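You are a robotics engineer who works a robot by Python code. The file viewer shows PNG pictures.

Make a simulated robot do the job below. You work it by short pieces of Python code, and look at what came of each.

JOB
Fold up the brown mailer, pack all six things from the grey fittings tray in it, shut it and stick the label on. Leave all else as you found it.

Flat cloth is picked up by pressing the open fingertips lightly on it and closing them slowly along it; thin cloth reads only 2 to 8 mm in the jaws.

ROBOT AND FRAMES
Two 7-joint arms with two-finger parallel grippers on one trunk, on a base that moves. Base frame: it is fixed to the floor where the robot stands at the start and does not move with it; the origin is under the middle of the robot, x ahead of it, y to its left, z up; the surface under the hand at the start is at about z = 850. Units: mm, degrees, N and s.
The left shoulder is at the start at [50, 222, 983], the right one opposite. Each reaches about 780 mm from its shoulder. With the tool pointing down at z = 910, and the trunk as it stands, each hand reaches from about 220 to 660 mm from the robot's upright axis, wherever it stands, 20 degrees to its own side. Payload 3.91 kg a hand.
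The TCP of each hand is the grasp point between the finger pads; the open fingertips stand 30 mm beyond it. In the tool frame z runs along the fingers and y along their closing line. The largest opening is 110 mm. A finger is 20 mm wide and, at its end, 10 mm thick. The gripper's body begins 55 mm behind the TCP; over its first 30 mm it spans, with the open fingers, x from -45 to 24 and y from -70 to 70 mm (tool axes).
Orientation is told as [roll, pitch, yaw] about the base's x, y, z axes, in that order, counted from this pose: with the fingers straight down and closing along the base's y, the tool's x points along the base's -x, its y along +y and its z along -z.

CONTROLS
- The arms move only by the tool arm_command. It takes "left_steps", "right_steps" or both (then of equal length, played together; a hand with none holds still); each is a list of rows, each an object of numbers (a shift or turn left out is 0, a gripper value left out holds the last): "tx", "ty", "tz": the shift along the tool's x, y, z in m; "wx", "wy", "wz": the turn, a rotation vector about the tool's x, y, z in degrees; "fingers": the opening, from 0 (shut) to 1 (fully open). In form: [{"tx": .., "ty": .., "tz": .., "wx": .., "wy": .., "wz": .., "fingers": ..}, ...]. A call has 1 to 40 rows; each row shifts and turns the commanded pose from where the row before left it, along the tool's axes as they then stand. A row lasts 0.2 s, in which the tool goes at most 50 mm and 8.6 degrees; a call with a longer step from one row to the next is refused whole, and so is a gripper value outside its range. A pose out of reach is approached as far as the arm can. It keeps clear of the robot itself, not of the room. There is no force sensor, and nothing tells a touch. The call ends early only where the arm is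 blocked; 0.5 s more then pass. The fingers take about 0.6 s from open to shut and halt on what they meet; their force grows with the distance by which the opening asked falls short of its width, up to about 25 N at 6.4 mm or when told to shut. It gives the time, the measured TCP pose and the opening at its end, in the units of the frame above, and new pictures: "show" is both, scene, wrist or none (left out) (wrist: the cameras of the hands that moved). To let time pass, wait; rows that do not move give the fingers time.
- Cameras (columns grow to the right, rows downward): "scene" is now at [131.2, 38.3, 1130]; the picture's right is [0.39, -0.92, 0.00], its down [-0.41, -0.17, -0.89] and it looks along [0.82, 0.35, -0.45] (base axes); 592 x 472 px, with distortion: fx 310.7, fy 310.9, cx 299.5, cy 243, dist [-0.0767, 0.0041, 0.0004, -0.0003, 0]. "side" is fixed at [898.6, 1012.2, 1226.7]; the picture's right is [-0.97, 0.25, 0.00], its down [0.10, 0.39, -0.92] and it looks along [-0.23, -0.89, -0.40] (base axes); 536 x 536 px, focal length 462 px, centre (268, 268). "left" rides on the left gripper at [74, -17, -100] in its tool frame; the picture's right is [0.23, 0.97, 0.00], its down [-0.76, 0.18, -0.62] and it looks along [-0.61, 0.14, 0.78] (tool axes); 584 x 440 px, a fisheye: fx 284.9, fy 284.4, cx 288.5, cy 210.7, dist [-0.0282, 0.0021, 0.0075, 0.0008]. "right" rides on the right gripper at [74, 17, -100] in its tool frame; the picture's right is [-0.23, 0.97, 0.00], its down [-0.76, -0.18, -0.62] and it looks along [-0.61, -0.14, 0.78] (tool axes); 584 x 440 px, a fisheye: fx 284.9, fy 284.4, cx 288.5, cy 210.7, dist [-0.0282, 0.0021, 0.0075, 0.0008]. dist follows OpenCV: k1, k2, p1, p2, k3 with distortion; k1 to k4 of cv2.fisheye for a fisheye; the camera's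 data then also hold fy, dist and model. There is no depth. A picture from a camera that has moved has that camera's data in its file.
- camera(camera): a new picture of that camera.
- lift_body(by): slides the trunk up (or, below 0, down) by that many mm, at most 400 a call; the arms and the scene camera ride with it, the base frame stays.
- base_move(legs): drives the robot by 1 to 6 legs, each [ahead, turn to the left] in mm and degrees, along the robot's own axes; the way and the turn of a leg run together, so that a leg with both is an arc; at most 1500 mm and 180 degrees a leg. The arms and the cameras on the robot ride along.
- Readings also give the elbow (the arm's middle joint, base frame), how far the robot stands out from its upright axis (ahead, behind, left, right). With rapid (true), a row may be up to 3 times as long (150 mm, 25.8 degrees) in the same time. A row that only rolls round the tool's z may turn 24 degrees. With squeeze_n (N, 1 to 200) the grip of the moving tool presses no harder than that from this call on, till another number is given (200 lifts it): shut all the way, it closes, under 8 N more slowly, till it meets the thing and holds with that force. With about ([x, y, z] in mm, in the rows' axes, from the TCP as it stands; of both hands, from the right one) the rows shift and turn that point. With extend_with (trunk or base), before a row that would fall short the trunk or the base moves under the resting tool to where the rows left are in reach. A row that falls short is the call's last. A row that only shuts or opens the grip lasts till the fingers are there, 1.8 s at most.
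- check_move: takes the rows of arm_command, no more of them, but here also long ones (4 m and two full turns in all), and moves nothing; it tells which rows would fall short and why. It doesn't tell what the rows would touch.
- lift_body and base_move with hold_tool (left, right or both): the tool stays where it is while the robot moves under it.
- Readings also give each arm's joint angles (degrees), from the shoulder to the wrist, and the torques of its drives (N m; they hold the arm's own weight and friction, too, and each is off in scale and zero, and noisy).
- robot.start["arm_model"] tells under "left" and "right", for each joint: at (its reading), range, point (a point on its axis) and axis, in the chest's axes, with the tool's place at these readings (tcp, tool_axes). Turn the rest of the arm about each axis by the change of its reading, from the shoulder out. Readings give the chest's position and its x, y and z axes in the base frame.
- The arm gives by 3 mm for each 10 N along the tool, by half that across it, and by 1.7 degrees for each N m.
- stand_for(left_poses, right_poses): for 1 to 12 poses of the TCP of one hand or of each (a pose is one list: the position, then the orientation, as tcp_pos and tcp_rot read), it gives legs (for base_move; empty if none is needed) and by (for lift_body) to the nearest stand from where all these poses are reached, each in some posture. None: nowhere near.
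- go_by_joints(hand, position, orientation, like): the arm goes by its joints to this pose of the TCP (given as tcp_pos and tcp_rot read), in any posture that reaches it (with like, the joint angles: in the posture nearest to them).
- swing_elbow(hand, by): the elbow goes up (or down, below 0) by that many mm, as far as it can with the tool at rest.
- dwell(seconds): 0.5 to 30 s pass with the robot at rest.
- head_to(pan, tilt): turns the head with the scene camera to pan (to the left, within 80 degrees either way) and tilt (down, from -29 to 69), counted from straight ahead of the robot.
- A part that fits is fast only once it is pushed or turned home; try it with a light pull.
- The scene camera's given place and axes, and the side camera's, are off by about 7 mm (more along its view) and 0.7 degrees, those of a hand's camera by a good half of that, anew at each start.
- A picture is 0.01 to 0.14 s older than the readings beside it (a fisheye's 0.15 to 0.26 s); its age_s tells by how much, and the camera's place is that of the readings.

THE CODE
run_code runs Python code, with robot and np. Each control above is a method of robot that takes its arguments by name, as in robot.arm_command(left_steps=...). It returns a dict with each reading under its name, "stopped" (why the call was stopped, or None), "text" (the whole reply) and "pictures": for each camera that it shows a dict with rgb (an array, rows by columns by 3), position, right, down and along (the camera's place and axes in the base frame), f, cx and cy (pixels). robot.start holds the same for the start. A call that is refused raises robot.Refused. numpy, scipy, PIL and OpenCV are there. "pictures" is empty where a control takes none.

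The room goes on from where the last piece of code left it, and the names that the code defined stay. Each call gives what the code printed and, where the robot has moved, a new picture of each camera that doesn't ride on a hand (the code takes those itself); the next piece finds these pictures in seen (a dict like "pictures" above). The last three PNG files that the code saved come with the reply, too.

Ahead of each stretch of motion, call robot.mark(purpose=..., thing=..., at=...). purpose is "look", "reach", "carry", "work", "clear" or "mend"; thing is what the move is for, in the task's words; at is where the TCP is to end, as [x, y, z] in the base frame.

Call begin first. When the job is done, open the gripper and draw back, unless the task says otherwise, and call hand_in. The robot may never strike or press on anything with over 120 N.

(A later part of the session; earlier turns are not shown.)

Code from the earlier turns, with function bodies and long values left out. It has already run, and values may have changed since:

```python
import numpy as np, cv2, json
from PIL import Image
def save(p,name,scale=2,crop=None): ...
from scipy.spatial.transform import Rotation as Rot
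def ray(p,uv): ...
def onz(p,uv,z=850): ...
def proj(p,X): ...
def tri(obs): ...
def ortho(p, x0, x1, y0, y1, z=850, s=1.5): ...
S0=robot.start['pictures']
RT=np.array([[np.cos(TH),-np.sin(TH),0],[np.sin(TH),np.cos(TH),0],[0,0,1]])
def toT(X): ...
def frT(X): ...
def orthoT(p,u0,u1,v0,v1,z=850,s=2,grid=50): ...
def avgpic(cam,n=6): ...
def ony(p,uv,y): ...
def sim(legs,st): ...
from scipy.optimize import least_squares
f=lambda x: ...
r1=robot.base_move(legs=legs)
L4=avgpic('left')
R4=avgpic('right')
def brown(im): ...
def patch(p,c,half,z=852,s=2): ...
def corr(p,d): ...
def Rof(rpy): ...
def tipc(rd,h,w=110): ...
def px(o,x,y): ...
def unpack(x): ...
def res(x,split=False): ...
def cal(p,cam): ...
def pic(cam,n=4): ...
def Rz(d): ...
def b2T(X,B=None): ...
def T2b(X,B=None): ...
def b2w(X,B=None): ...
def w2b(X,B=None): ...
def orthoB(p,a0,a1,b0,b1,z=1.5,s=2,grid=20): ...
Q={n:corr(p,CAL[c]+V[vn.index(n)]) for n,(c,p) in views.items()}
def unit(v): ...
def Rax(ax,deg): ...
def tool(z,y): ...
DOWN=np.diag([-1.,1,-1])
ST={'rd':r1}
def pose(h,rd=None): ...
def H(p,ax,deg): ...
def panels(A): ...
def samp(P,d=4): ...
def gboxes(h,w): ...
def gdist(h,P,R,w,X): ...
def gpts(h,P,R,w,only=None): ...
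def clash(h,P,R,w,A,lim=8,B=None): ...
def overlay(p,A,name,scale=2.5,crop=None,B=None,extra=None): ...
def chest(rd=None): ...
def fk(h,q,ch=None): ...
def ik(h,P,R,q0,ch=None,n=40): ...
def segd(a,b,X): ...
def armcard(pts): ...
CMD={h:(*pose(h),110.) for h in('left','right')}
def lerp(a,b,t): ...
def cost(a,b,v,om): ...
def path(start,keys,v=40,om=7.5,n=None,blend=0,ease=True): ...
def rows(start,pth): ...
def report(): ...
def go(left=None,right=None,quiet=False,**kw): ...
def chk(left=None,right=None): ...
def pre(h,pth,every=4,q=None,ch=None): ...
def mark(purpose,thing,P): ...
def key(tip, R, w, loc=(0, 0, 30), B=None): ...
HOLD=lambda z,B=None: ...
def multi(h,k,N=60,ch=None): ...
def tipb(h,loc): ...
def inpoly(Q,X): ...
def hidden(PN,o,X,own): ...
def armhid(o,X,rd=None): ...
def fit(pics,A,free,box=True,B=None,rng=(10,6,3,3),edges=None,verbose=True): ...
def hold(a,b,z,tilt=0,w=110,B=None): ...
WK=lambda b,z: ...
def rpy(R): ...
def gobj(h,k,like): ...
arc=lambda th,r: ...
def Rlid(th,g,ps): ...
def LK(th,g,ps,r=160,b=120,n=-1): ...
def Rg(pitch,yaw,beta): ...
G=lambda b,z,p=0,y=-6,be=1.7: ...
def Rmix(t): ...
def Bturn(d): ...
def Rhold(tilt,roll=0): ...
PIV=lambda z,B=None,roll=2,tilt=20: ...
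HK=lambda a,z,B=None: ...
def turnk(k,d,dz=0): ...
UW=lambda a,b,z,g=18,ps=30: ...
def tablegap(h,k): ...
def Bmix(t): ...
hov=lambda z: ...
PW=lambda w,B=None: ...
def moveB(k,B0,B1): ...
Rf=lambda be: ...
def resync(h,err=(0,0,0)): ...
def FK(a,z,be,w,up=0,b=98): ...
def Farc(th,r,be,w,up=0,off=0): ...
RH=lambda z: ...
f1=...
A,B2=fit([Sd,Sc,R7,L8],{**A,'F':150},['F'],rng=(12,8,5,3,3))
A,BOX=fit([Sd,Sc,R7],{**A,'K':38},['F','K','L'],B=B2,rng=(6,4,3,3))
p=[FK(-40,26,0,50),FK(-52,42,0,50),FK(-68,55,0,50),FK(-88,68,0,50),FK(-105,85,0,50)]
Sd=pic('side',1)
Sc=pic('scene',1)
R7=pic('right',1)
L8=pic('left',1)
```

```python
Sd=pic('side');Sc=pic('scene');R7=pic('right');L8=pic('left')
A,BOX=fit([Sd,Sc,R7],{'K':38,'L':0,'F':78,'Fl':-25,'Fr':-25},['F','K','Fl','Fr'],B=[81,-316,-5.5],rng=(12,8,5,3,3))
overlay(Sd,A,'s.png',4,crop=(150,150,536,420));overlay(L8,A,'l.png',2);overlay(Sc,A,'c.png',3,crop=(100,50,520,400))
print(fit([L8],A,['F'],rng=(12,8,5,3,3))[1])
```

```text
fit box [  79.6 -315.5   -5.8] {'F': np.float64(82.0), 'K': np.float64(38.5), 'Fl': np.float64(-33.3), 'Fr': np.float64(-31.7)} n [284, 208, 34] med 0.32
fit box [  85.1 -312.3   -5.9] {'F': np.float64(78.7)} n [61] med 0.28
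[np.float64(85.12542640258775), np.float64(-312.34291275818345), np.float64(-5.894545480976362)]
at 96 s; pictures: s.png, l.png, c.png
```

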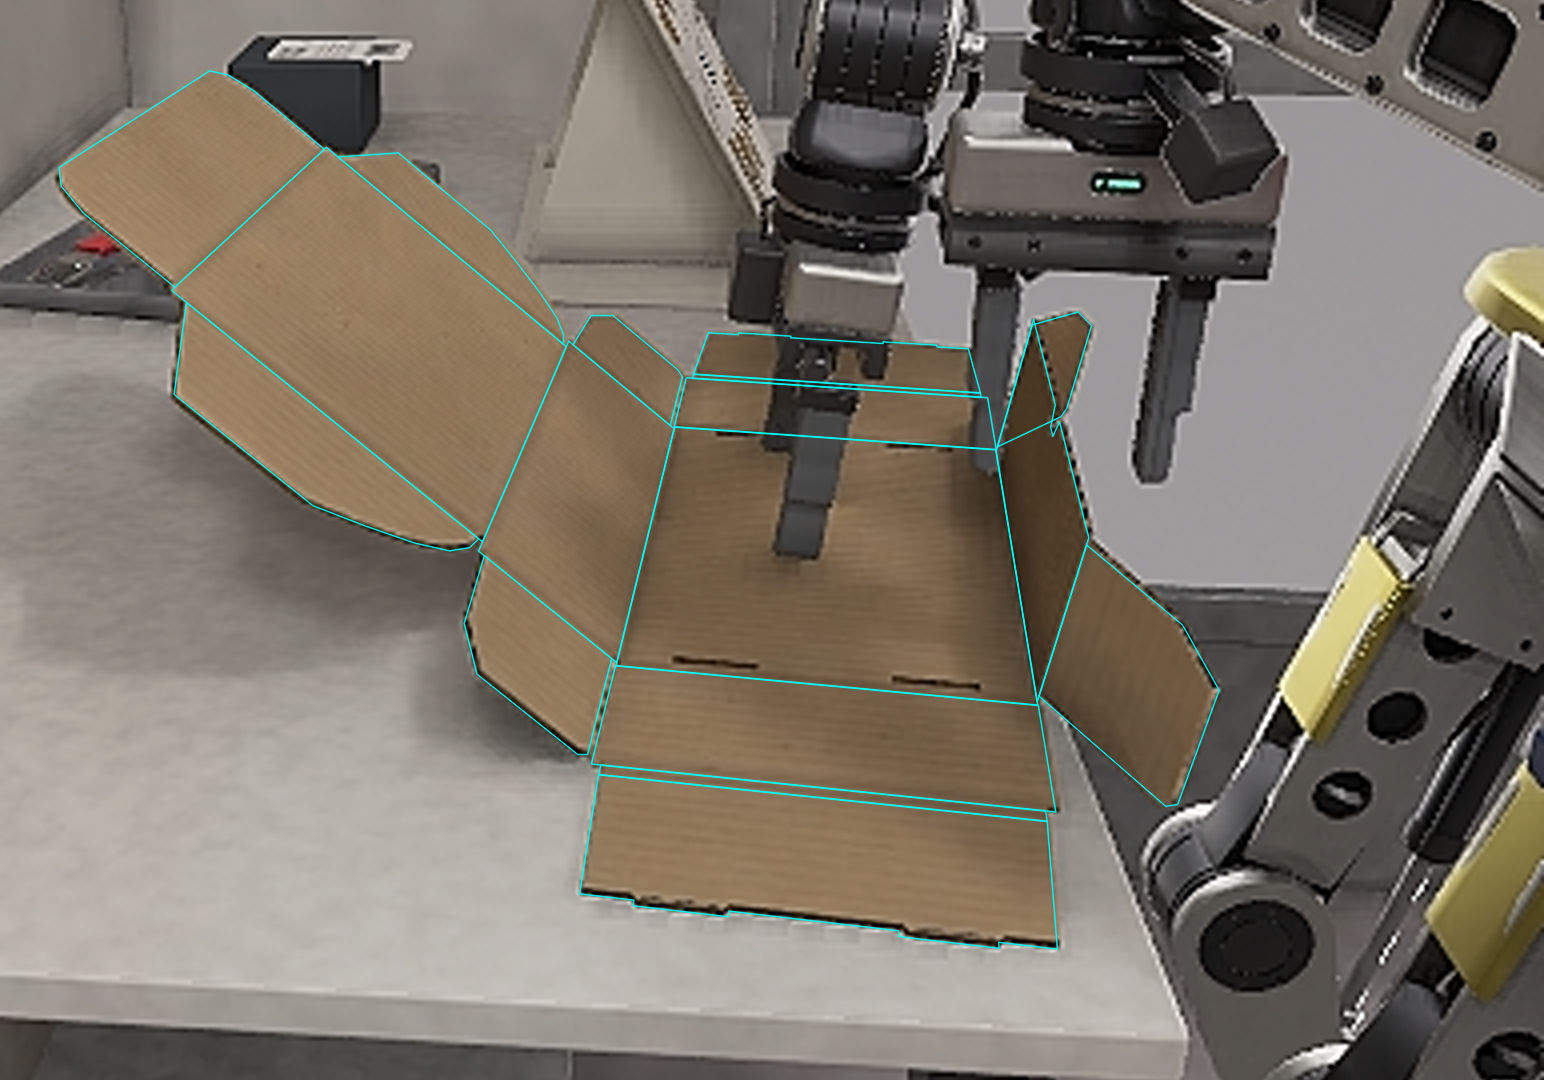

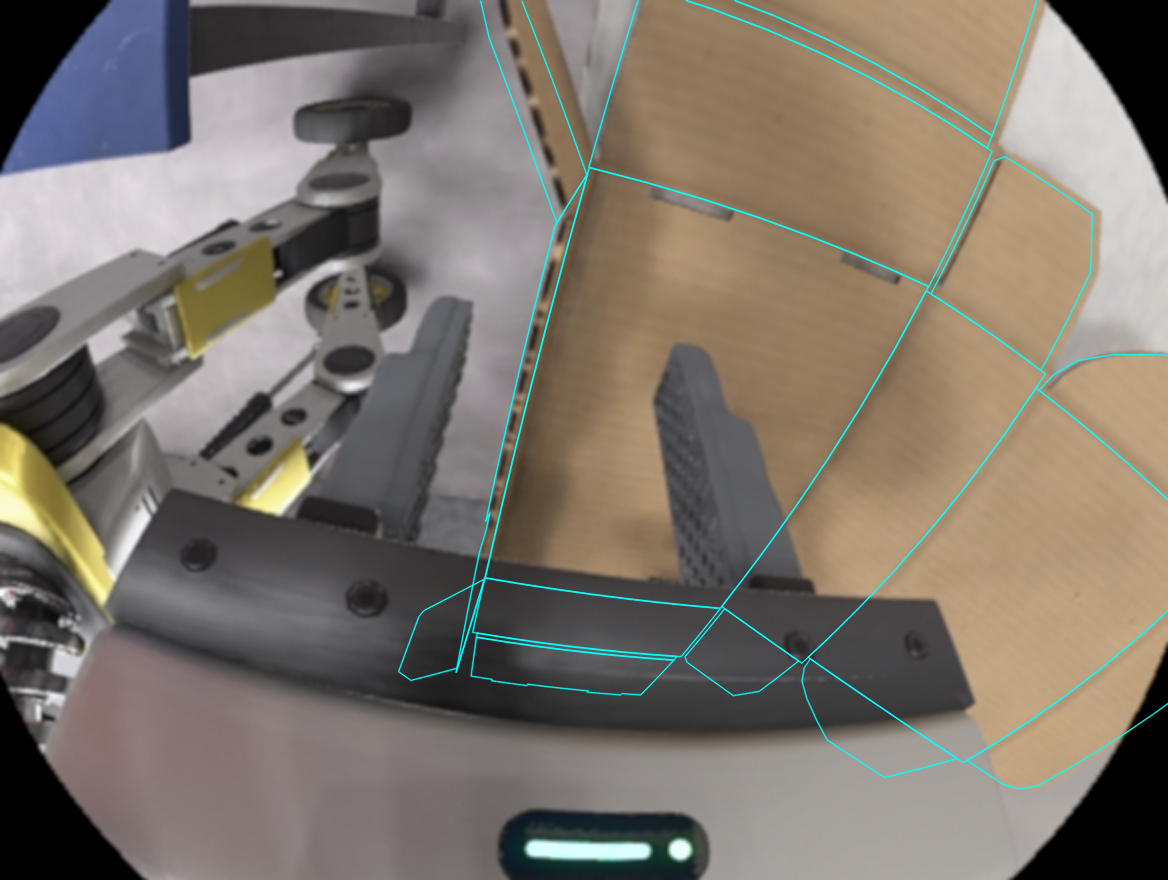

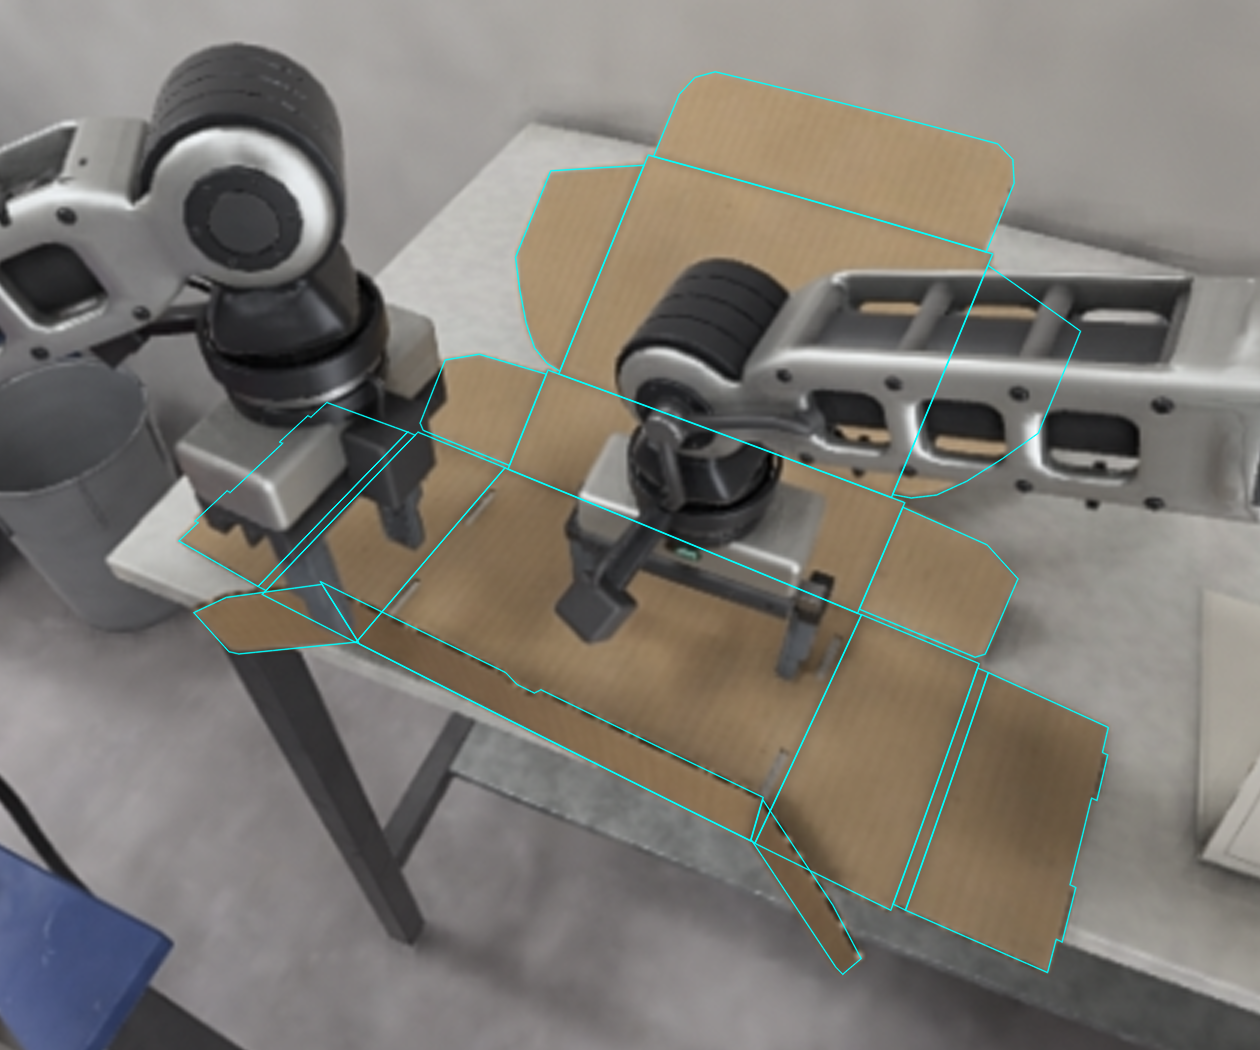

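```python
def tips(h):
    P,R=pose(h); w=ST['rd'][h+'_grip_width']+3.3
    return np.array([P+R@np.array([x,s*(w/2+t),30]) for s in(-1,1) for x,t in((-10,0),(10,0),(10,9),(-10,9))])
X=np.vstack([tips('left'),tips('right')])
a=overlay(Sd,None,None,9,crop=(330,230,460,300),extra=X)
b=overlay(Sc,None,None,9,crop=(180,200,310,280),extra=X)
Image.fromarray(np.vstack([a,b])).save('t.png')
overlay(L8,None,'l.png',5,crop=(180,110,400,240),extra=X)
print(ST['rd']['text'])
```

```text
clock: 96.2
left_tcp_pos: [517.1, 430.5, 965.6]
left_tcp_rot: [0.3, 0.1, -113.8]
left_grip_width: 50.3
left_joint angles: [42.0, 59.9, -45.0, 127.1, 72.6, -103.8, -39.3]
left_joint torques: [7.77, 6.87, 4.96, 1.65, 0.09, -0.05, -0.03]
left_elbow: [427.8, 695.5, 1095.2]
right_tcp_pos: [552.6, 263.2, 883.4]
right_tcp_rot: [0.0, -6.5, -20.0]
right_grip_width: 109.5
right_joint angles: [85.0, -8.7, -110.3, 70.6, -95.1, 69.1, -96.2]
right_joint torques: [7.05, -1.08, 2.5, 1.68, 0.91, -0.42, -0.01]
right_elbow: [384.4, 43.1, 1170.8]
left joints allow a turn about the tool's z of: [130.0, -210.0]
trunk travel left (down, up): [-445.0, 38.0]
robot x, y, heading: [115.2, 303.9, -18.5]
stands out: [466.0, 293.0, 543.0, 293.0]
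chest position: [111.7, 301.0, 1203.3]
chest axes: [[0.9481, -0.3181, 0.0006], [0.3181, 0.9481, 0.0005], [-0.0007, -0.0003, 1.0]]
head pan, tilt: [22.0, 52.0]
at 96 s; pictures: t.png, l.png
```

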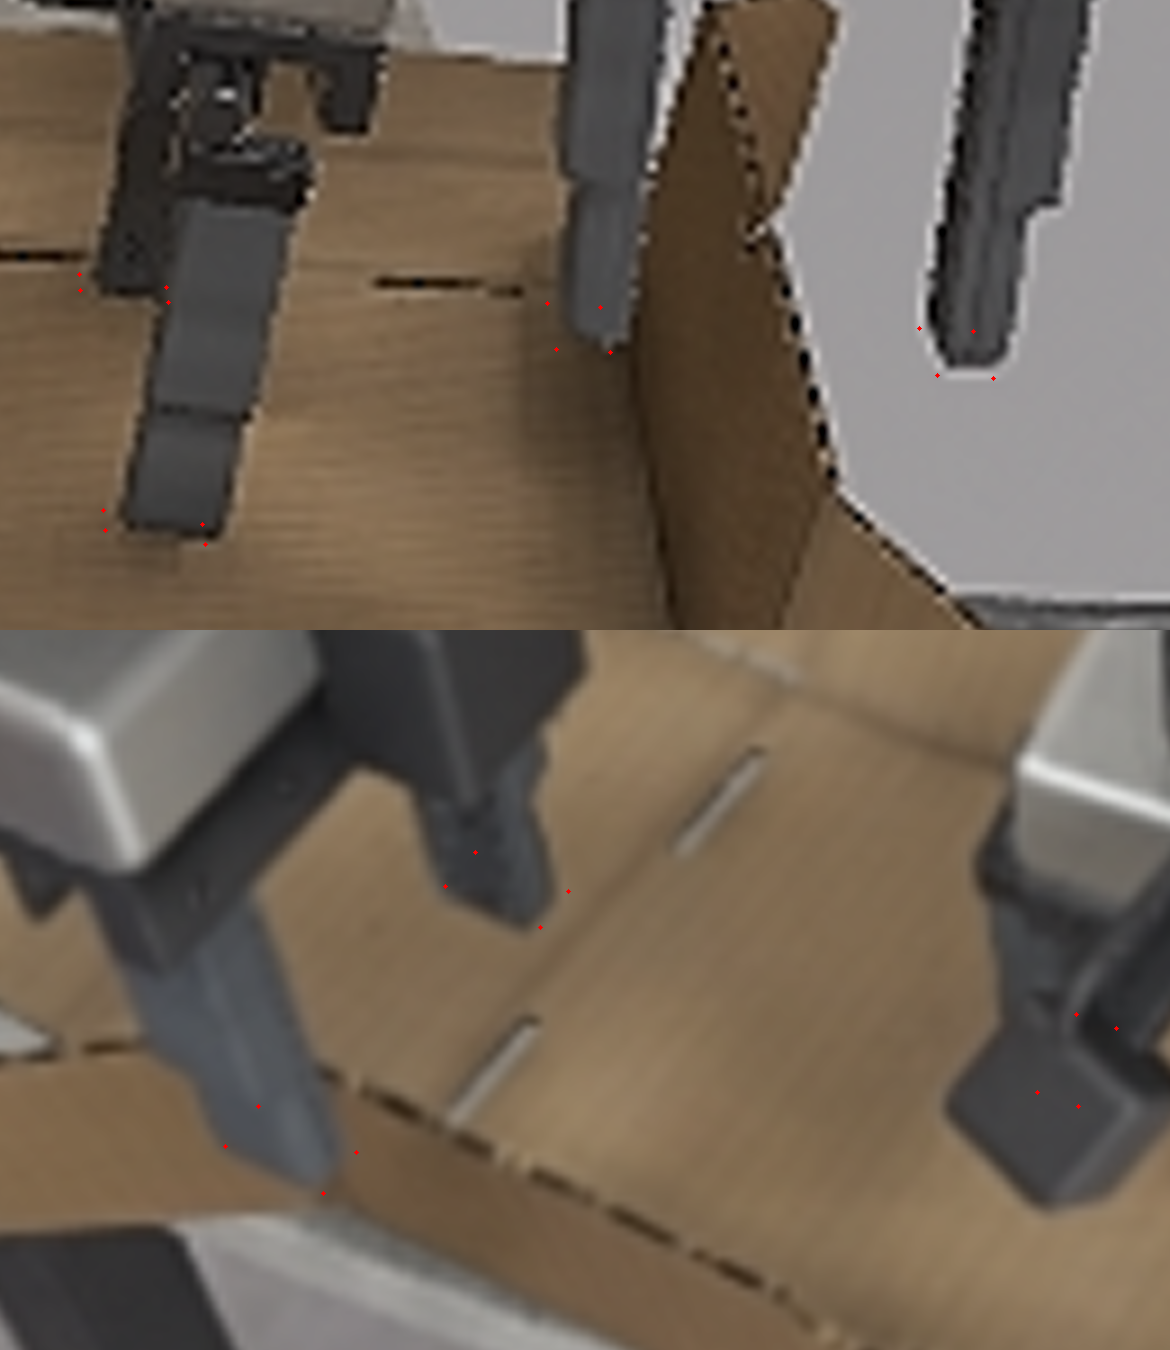

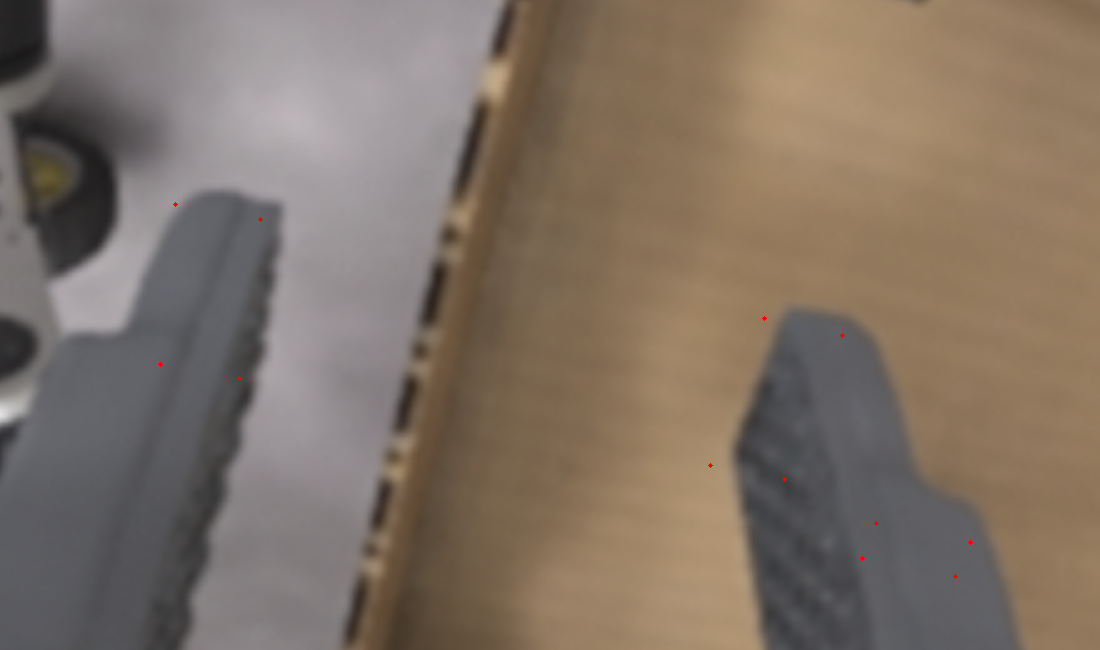

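```python
c=robot.camera(camera='left'); print({k:v for k,v in c.items() if k!='pictures'})
MOUNT={}
for h,ps in(('left',[(L4,r1),(S0['left'],robot.start)]),('right',[(R4,r1),(S0['right'],robot.start)])):
    for p,rd in ps:
        R=Rof(rd[h+'_tcp_rot']); t=R.T@(p['position']-np.array(rd[h+'_tcp_pos'])); M=R.T@np.array([p['right'],p['down'],p['along']]).T
        print(h,t.round(2),Rot.from_matrix(M).as_rotvec(degrees=True).round(2))
        MOUNT.setdefault(h,[]).append((t,M))
def tcpcam(h):
    p=robot.camera(camera=h)['pictures'][h]; t=np.mean([m[0] for m in MOUNT[h]],0); M=Rot.from_matrix([m[1] for m in MOUNT[h]]).mean().as_matrix()
    R=Rot.from_matrix(np.array([p['right'],p['down'],p['along']]).T@M.T).as_matrix(); return toT(p['position']-R@t),RT.T@R
for h in('left','right'): print(h,tcpcam(h)[0],tcpcam(h)[0],pose(h)[0],CMD[h][0])
```

```text
{'stopped': None, 'text': 'taken', 'taken': ''}
left [  72.   -19.5 -100. ] [-32.3 -25.9  73.7]
left [  73.5  -16.8 -100.4] [-32.6 -25.7  73.9]
right [  72.7   19.1 -100. ] [-27.1 -34.4  98.7]
right [  74.6   17.5 -100.8] [-27.3 -34.6  98.8]
left [   7.  -212.5  966.1] [   7.  -212.5  966.1] [   5.8 -213.8  965.6] [   4.  -211.9  965. ]
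right [  93.9 -359.7  883.7] [  93.9 -359.7  883.7] [  95.1 -359.7  883.4] [  90.  -361.5  875.9]
at 96 s; pictures: none, as the robot has not moved
```

```python
MC={}
for h,n in(('left','L4'),('right','R4')):
    p=Q[n]; R=Rof(r1[h+'_tcp_rot']); MC[h]=(R.T@(p['position']-np.array(r1[h+'_tcp_pos'])),R.T@np.array([p['right'],p['down'],p['along']]).T)
def picc(h,n=3,meas=False):
    p=avgpic(h,n); P,R=(pose(h) if meas else CMD[h][:2]); p['position']=frT(P+R@MC[h][0]); p['right'],p['down'],p['along']=(RT@R@MC[h][1]).T; return p
L8=picc('left'); AL,BL=fit([L8],A,['F'],rng=(12,8,5,3,3))
BOX=[80.5,-314,-5.8]; A['F']=80.5
def inF(P,R,F):   # frame of the upright front wall turned to wall angle F
    M=Rax((0,1,0),F-90); return np.array([-82.3,0,1])+M@(np.array(P,float)-[-82.3,0,1]),M@R
def EF(a,b,z,w,F=82,s=1):
    # a,b,z: middle of the pad's tip edge of the finger nearer the lid
    R=Rz(-90)@DOWN; P,R=inF((a,b,z),R,F); return key(P,R,w,(0,w/2,30))
ek=[EF(-140,166,85,50),EF(-140,168,28,60)]
es=[EF(-108,178,26,66),EF(-72,176,26,68),EF(-48,158,26,70),EF(-38,130,26,70),EF(-38,102,26,68),EF(-43,86,26,52),EF(-52,85,26,35)]
pl=path(CMD['left'],ek,blend=1,v=30); p2=path(pl[-1],es,v=22,ease=False)
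for k in pl: print(clash('left',*k,A,10),end=' ')
print()
for e,k in zip((-15,17,48,78,112,135,150),es): print(e,clash('left',*k,{**A,'Fl':e,'F':82},8),round(min(gdist('right',*CMD['right'],gpts('left',*k)).values())))
pre('left',pl+p2); print(chk(left=pl+p2))
```

```text
fit box [  75.8 -311.6   -5.8] {'F': np.float64(83.1)} n [61] med 0.28
[] ['F/tip+:9'] [] [] [] ['Fl/tip+:9'] ['Fl/fin+:3'] 
-15 ['Fl/fin+:-7'] 124
17 ['Fl/fin+:-6'] 110
48 ['Fl/fin+:-6'] 89
78 ['Fl/fin+:-5'] 61
112 ['Fl/fin+:-8'] 33
135 ['Fl/fin+:-5'] 16
150 ['F/fin-:5', 'Fl/fin+:1'] 16
0 [  -6. -202.  964.] q [  40.   65.  -44.  130.   73. -100.  -40.] e 0.1 elb [-191.   17. 1106.] card 499
4 [ -81. -130.  937.] q [  9. 106. -39. 142.  70. -54. -44.] e 0.2 elb [-287.   42. 1274.] card 597
8 [ -40. -123.  899.] q [  7.  90. -35. 131.  66. -64. -50.] e 0.0 elb [-274.   50. 1193.] card 580
12 [  12. -172.  907.] q [ 21.  67. -35. 125.  60. -86. -51.] e 0.0 elb [-231.   22. 1090.] card 520
15 [  12. -222.  907.] q [ 29.  59. -44. 128.  56. -92. -43.] e 0.0 elb [-198.    1. 1066.] card 474
every row is in reach
at 96 s; pictures: scene, side
```

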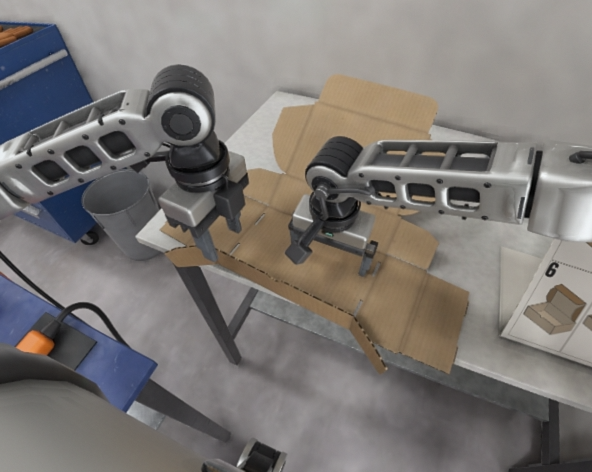

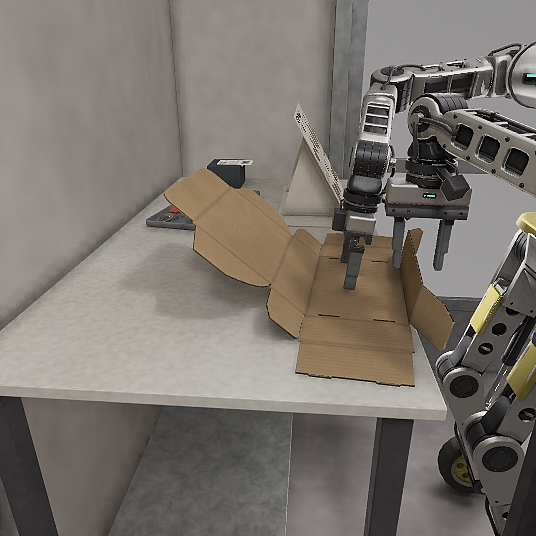

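```python
ek=[EF(-120,140,92,40,90),EF(-150,168,85,26,90),EF(-152,168,30,26,90)]
es=[EF(-112,180,26,50,88),EF(-76,178,26,68,85),EF(-50,160,26,72),EF(-39,132,26,72),EF(-38,104,26,68),EF(-43,88,26,52),EF(-52,86,26,36)]
pl=path(CMD['left'],ek,blend=1,v=30); p2=path(pl[-1],es,v=22,ease=False)
print([clash('left',*k,A,8) for k in pl]); pre('left',pl+p2,3)
mark('reach','brown mailer (left front ear)',pl[-1][0]); go(left=pl,quiet=True)
mark('work','brown mailer (left front ear)',p2[-1][0]); go(left=p2+[p2[-1]]*2,squeeze_n=8)
Sd=pic('side',2);Sc=pic('scene',2);L8=picc('left',2)
A2={**A,'Fl':148,'F':82}
overlay(Sd,A2,'s.png',6,crop=(260,200,480,400));overlay(L8,A2,'l.png',2)
```

```text
[[], [], [], [], [], [], []]
0 [  -5. -202.  966.] q [  42.   65.  -46.  129.   75. -101.  -40.] e 0.1 elb [-187.   17. 1109.] card 498
3 [ -56. -143.  968.] q [ 26.  88. -37. 136.  81. -84. -50.] e 0.1 elb [-268.   49. 1193.] card 571
6 [ -67. -130.  910.] q [ 19.  89. -44. 133.  72. -73. -51.] e 0.0 elb [-273.   50. 1192.] card 574
9 [ -10. -131.  904.] q [ 22.  80. -42. 125.  68. -75. -54.] e 0.0 elb [-254.   43. 1149.] card 561
12 [  12. -187.  907.] q [ 28.  67. -44. 126.  60. -86. -47.] e 0.0 elb [-217.   21. 1096.] card 506
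14 [  12. -221.  907.] q [ 32.  61. -49. 128.  57. -90. -41.] e 0.0 elb [-195.    6. 1078.] card 475
left P [  16.5 -221.   907.2] err [ 4.7 -0.4  0. ] [-0.1 -0.2  0.1] w 51.1 q [ 32.  60. -48. 127.  57. -91. -42.] elb [-192.    4. 1075.] card 472 tq [7.06, 6.81, 4.44, 2.63, -0.09, 0.04, -0.01]
right P [  95.1 -359.7  883.4] err [5.1 1.9 7.5] [-0.  -0.5 -0.2] w 109.5 q [  85.   -9. -110.   71.  -95.   69.  -96.] elb [  10. -623. 1171.] card 198 tq [6.75, -1.05, 2.3, 1.54, 0.82, -0.53, 0.01]
t 100.5 chest [-333.1 -471.2 1203.3] stopped None
at 101 s; pictures: scene, side, s.png, l.png
```

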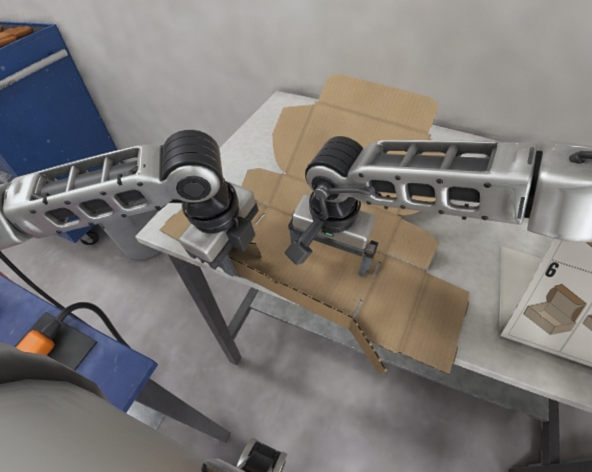

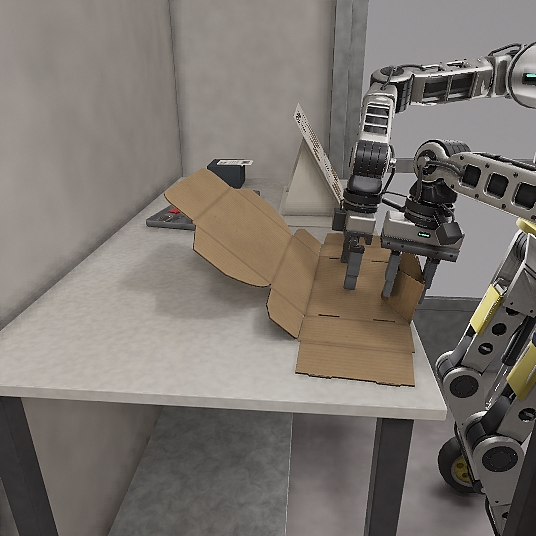

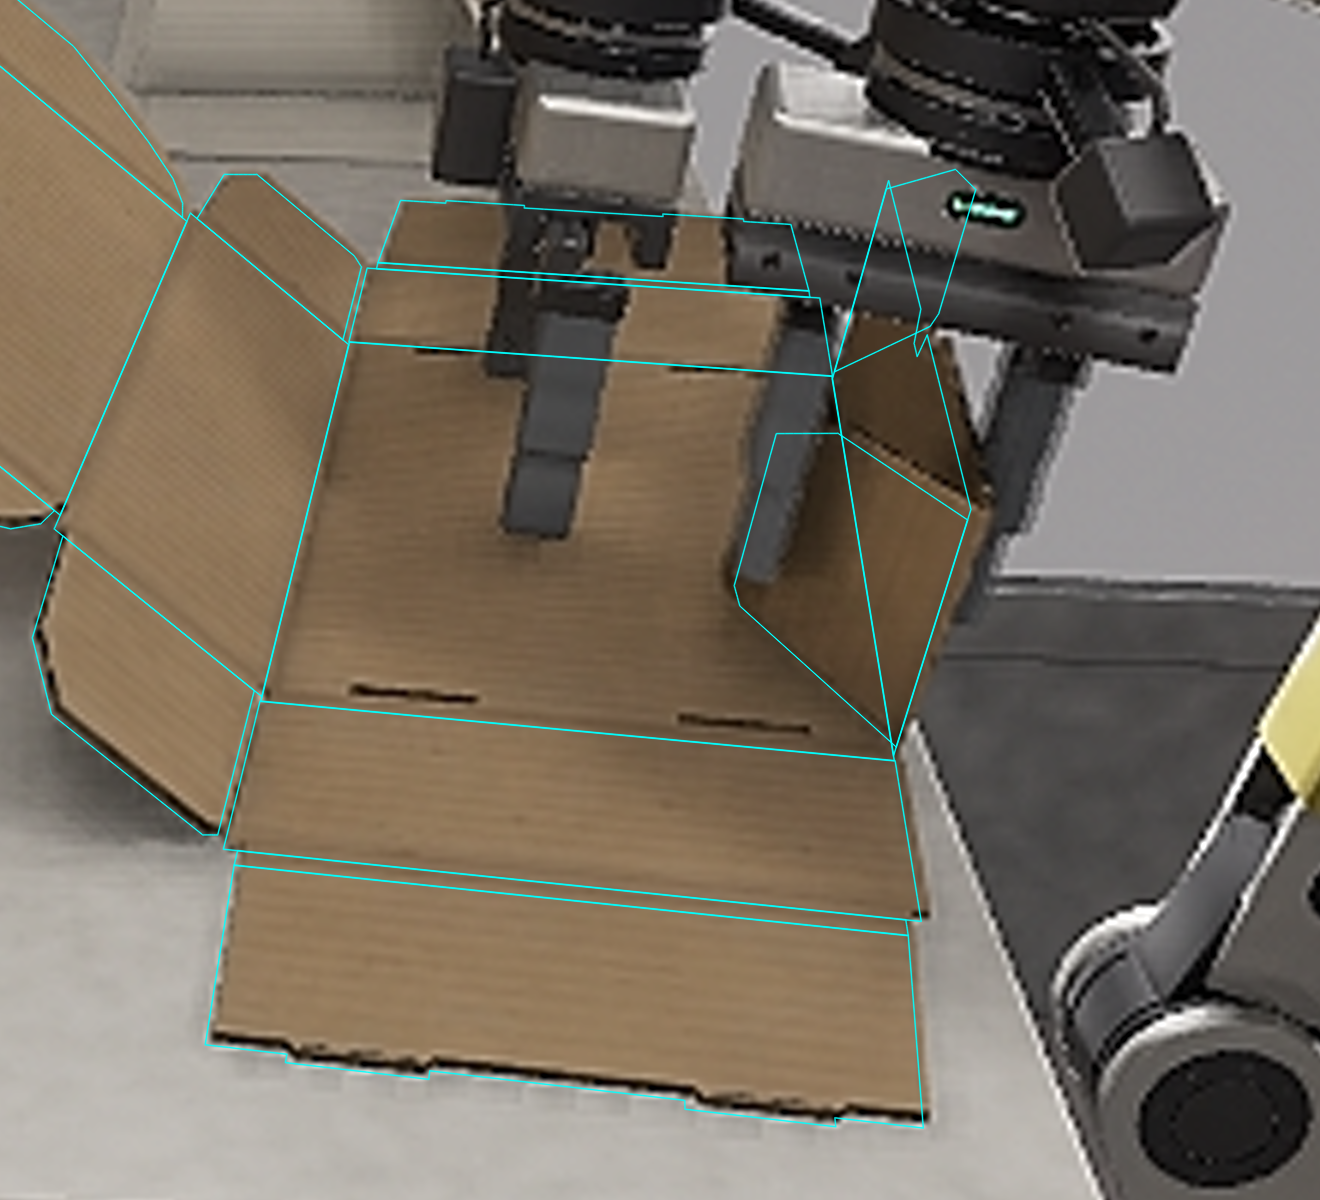

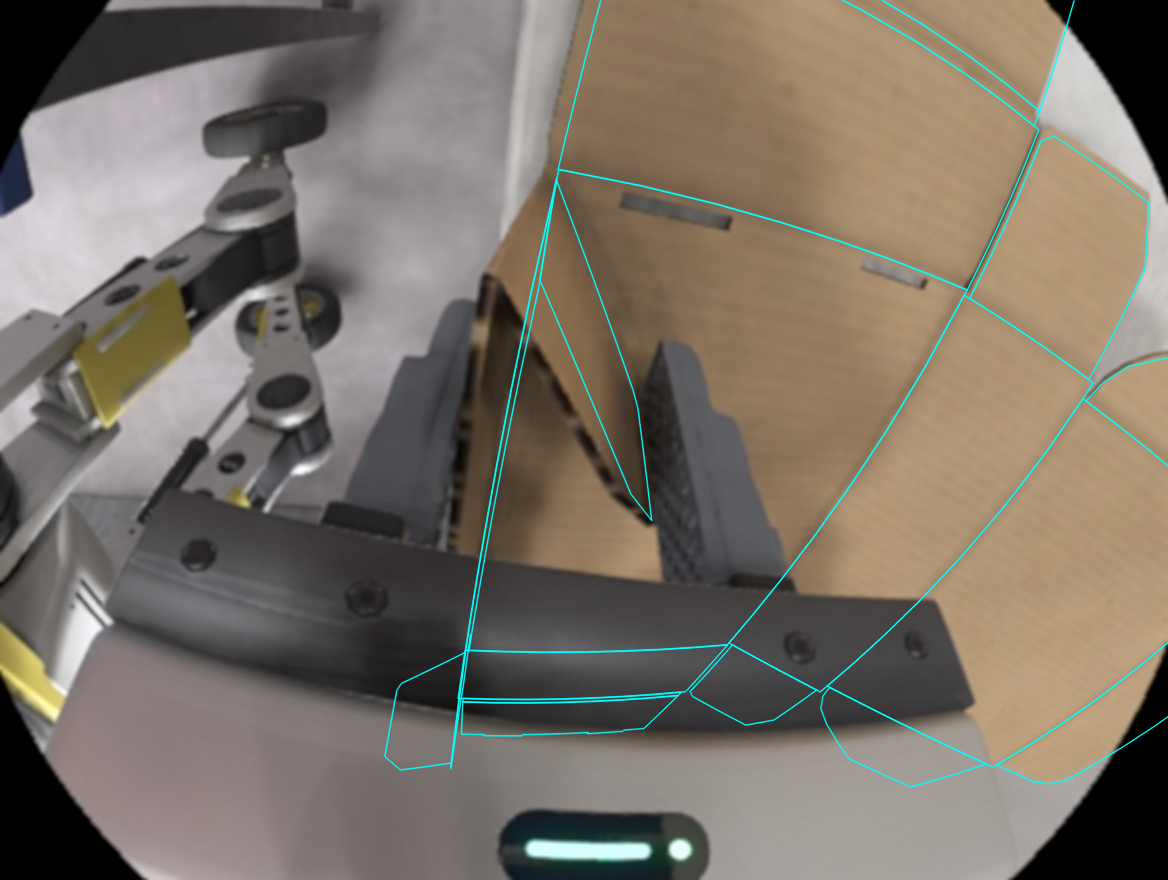

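```python
rd=robot.dwell(seconds=0.5); ST['rd']=rd; report()
Sd=pic('side',2);L8=picc('left',2)
def fitpts(obs,A,free,B=None,box=False):
    # obs: (picture, panel, vertex index, pixel)
    B=list(BOX if B is None else B); x0=np.r_[B if box else [],[A.get(k,0) for k in free]]
    def un(x): return ({**A,**dict(zip(free,x[3*box:]))},list(x[:3]) if box else B)
    def rs(x):
        a,b=un(x); PN=panels(a); return np.concatenate([proj(p,b2w(PN[n][i],b))[0]-uv for p,n,i,uv in obs]+[(x-x0)*.02])
    so=least_squares(rs,x0); a,b=un(so.x); print({k:round(a[k],1) for k in free},np.round(b,1),so.fun[:2*len(obs)].round(1)); return a,b
overlay(L8,{**A,'Fl':147,'F':76},'l.png',2)
```

```text
left P [  16.2 -222.5  907.3] err [ 4.4 -1.9  0.1] [-0.2  0.  -0.1] w 34.2 q [ 32.  60. -48. 127.  57. -91. -42.] elb [-192.    6. 1073.] card 472 tq [8.36, 6.65, 4.97, 2.22, -0.2, 0.02, -0.03]
right P [  95.1 -359.7  883.4] err [5.1 1.9 7.5] [-0.  -0.5 -0.2] w 109.5 q [  85.   -9. -110.   71.  -95.   69.  -96.] elb [  10. -623. 1171.] card 198 tq [6.61, -1.73, 2.37, 1.22, 0.84, -0.41, -0.01]
t 101.8 chest [-333.1 -471.2 1203.3] stopped None
at 102 s; pictures: scene, side, l.png
```

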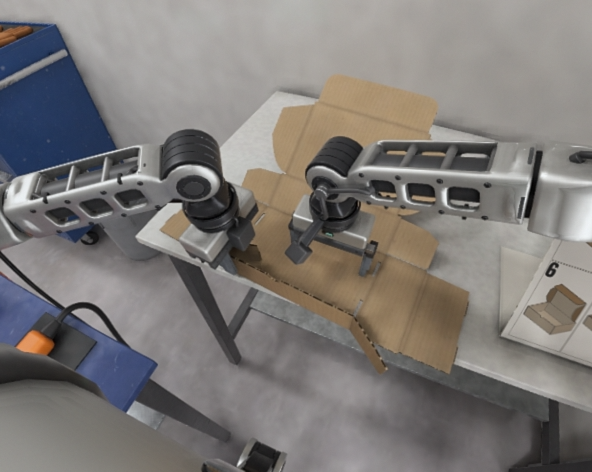

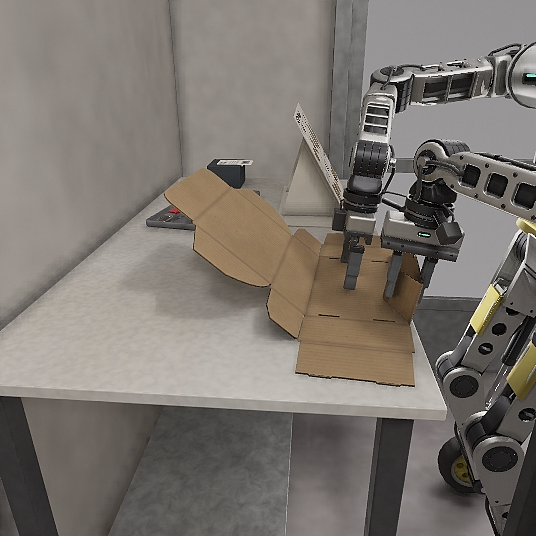

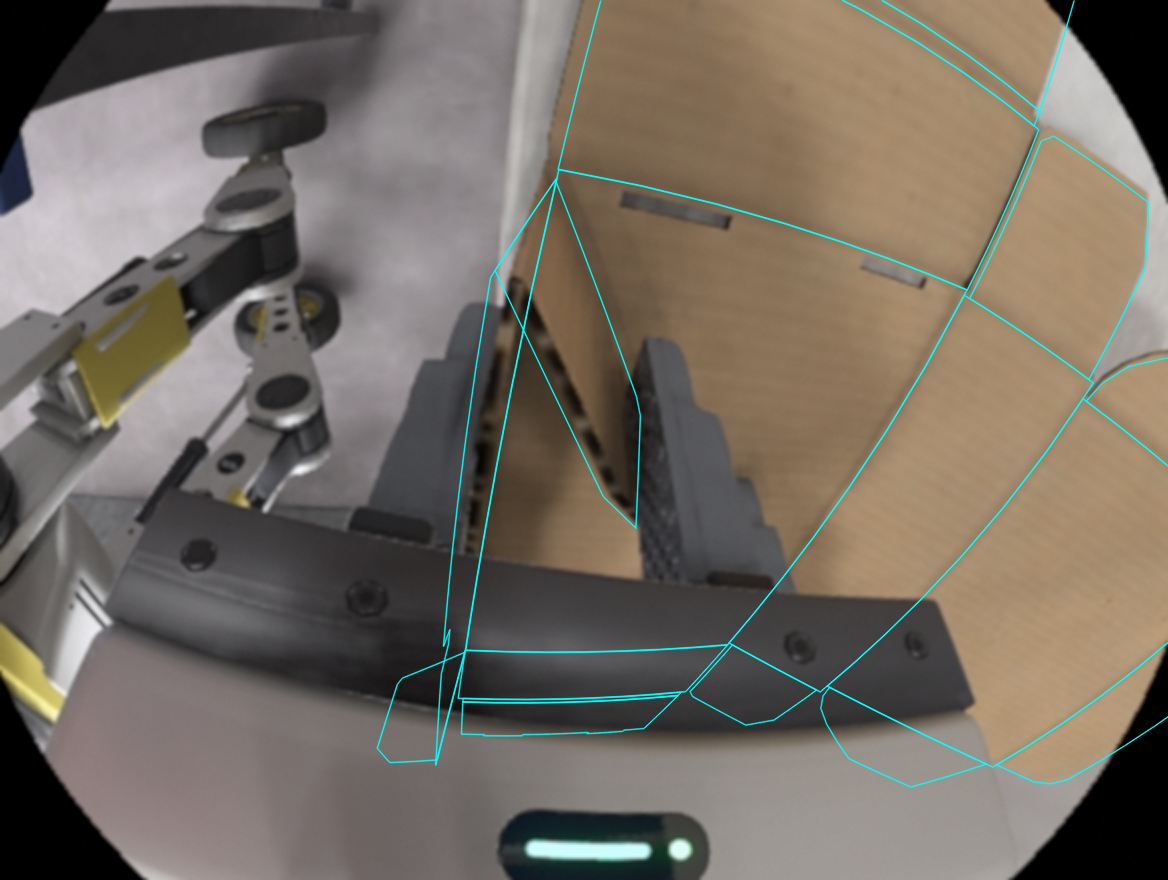

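```python
es=[EF(-43,90,28,56),EF(-38,112,34,70),EF(-38,140,48,70),EF(-38,165,85,70),EF(-25,175,120,70,88)]
mark('clear','brown mailer (left front ear)',es[-1][0])
go(left=path(CMD['left'],es,v=25),squeeze_n=200)
Sd=pic('side');Sc=pic('scene');L8=picc('left');R7=pic('right')
A,B2=fit([Sd,Sc],{**A,'Fl':88,'F':80},['F','Fl','Fr','K'],rng=(16,12,8,5,3,3))
overlay(Sd,A,'s.png',6,crop=(260,200,480,400),B=B2);overlay(L8,A,'l.png',2,B=B2)
```

```text
left P [  38.3 -134.3 1000.7] err [ 5. -1.  0.] [0.1 0.1 0. ] w 70.2 q [  43.   69.  -38.  118.   79. -101.  -57.] elb [-199.   29. 1128.] card 555 tq [8.48, 8.11, 4.98, 1.0, 0.06, -0.05, -0.04]
right P [  95.1 -359.7  883.4] err [5.1 1.9 7.5] [-0.  -0.5 -0.2] w 109.5 q [  85.   -9. -110.   71.  -95.   69.  -96.] elb [  10. -623. 1171.] card 198 tq [6.54, -1.41, 2.43, 1.33, 0.81, -0.45, -0.02]
t 103.9 chest [-333.2 -471.3 1203.3] stopped None
fit box [  79.4 -315.2   -5.9] {'F': np.float64(66.3), 'Fl': np.float64(81.8), 'Fr': np.float64(-24.2), 'K': np.float64(38.4)} n [259, 270] med 0.25
at 104 s; pictures: scene, side, s.png, l.png
```

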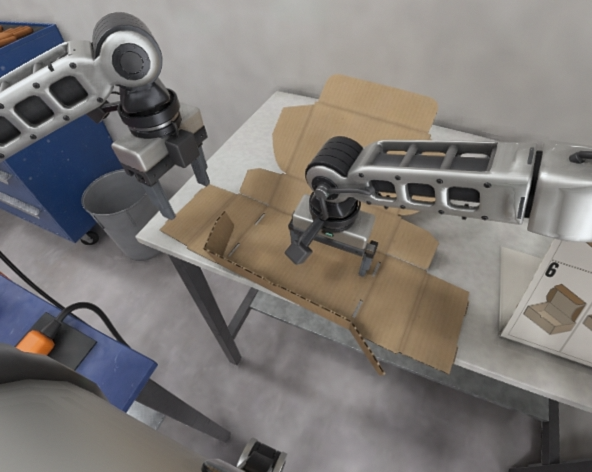

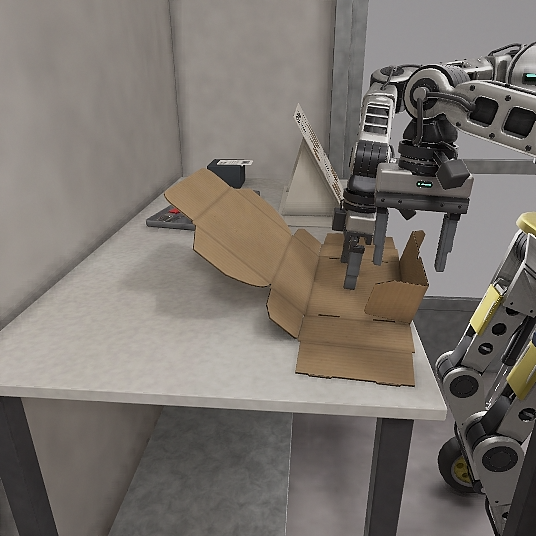

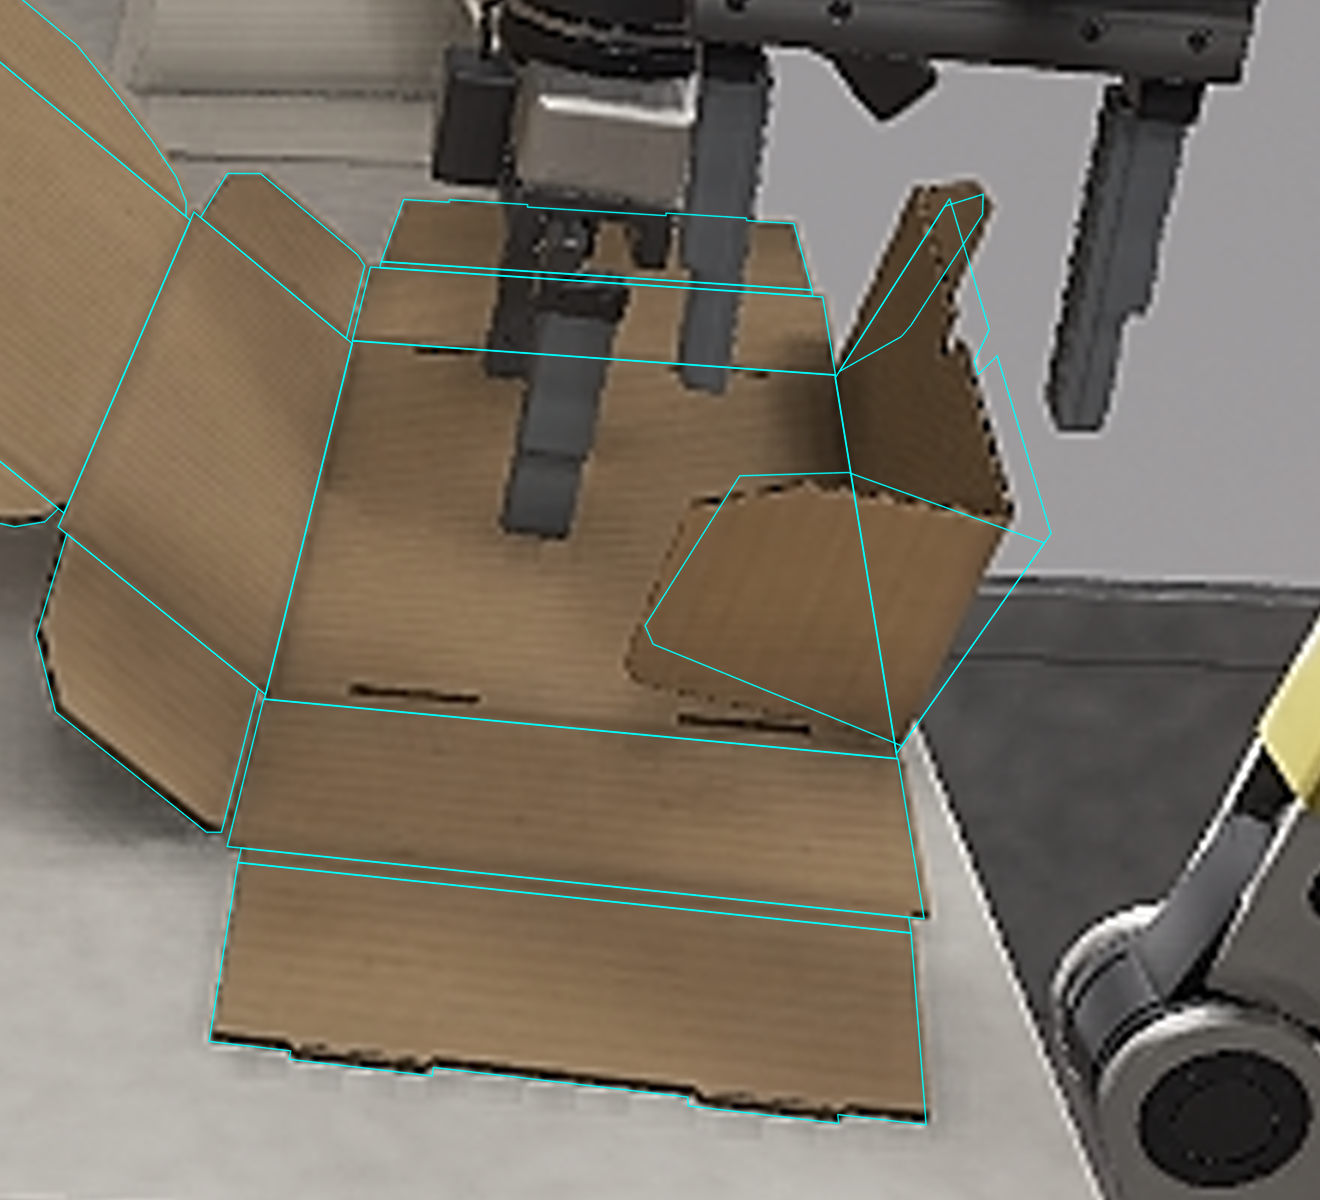

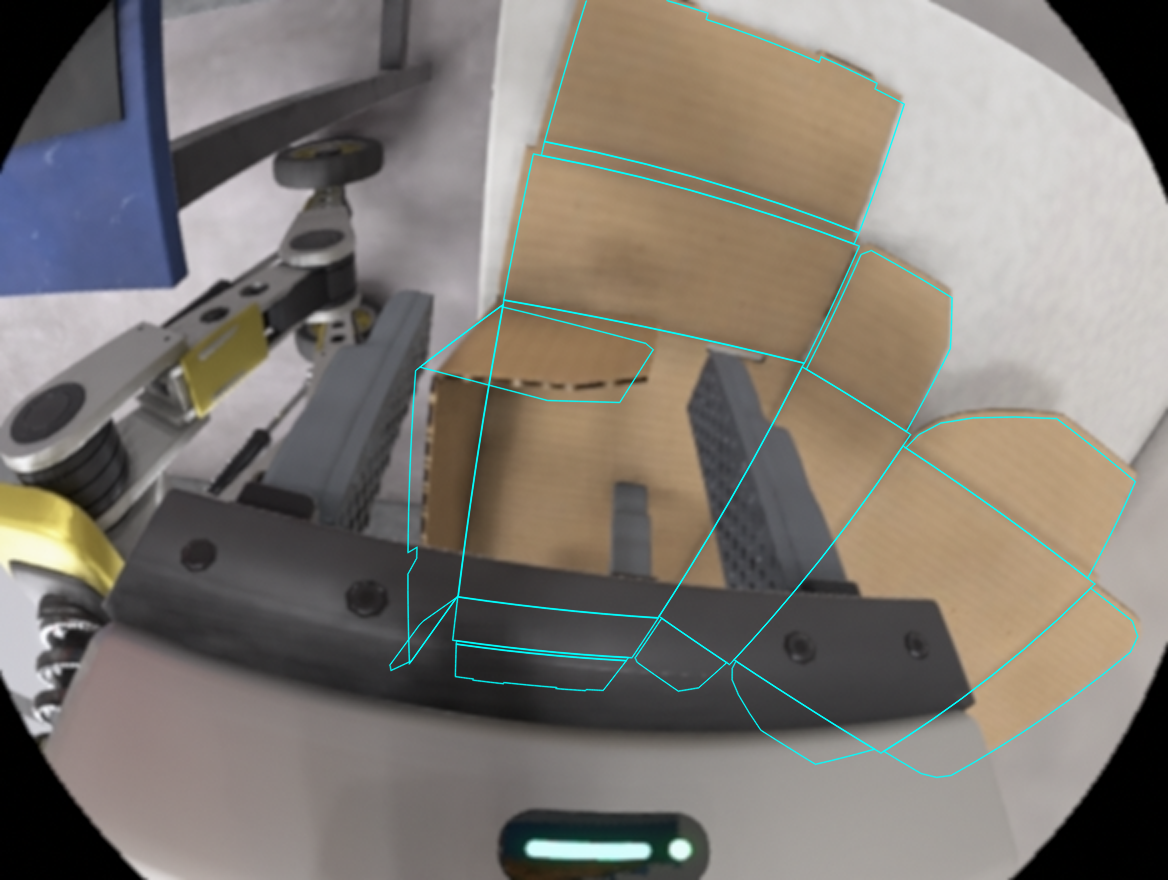

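```python
sp=lambda x,y,s=6,o=(260,200):np.array(o)+np.array([x,y])/s-0.5
BOX=B2
A,_=fitpts([(Sd,'F',2,sp(1012,517)),(Sd,'Fl',3,sp(693,503)),(Sd,'Fl',2,sp(626,660)),(Sd,'Fl',4,sp(812,483)),(Sd,'F',7,sp(915,187))],{**A,'F':75,'Fl':78,'Fr':-30},['F','Fl'])
A,_=fit([Sd,Sc],A,['F','Fl','Fr'],box=False,rng=(3,2,2))
overlay(Sc,A,'c.png',5,crop=(150,150,420,400))
```

```text
{'F': np.float64(74.0), 'Fl': np.float64(80.2)} [  79.4 -315.2   -5.9] [ 0.4  0.3  0.5 -0.1  0.   0.1 -1.5  0.4  1.2  0.1]
fit box [  79.4 -315.2   -5.9] {'F': np.float64(74.5), 'Fl': np.float64(80.2), 'Fr': np.float64(-30.7)} n [293, 269] med 0.25
at 104 s; pictures: c.png
```

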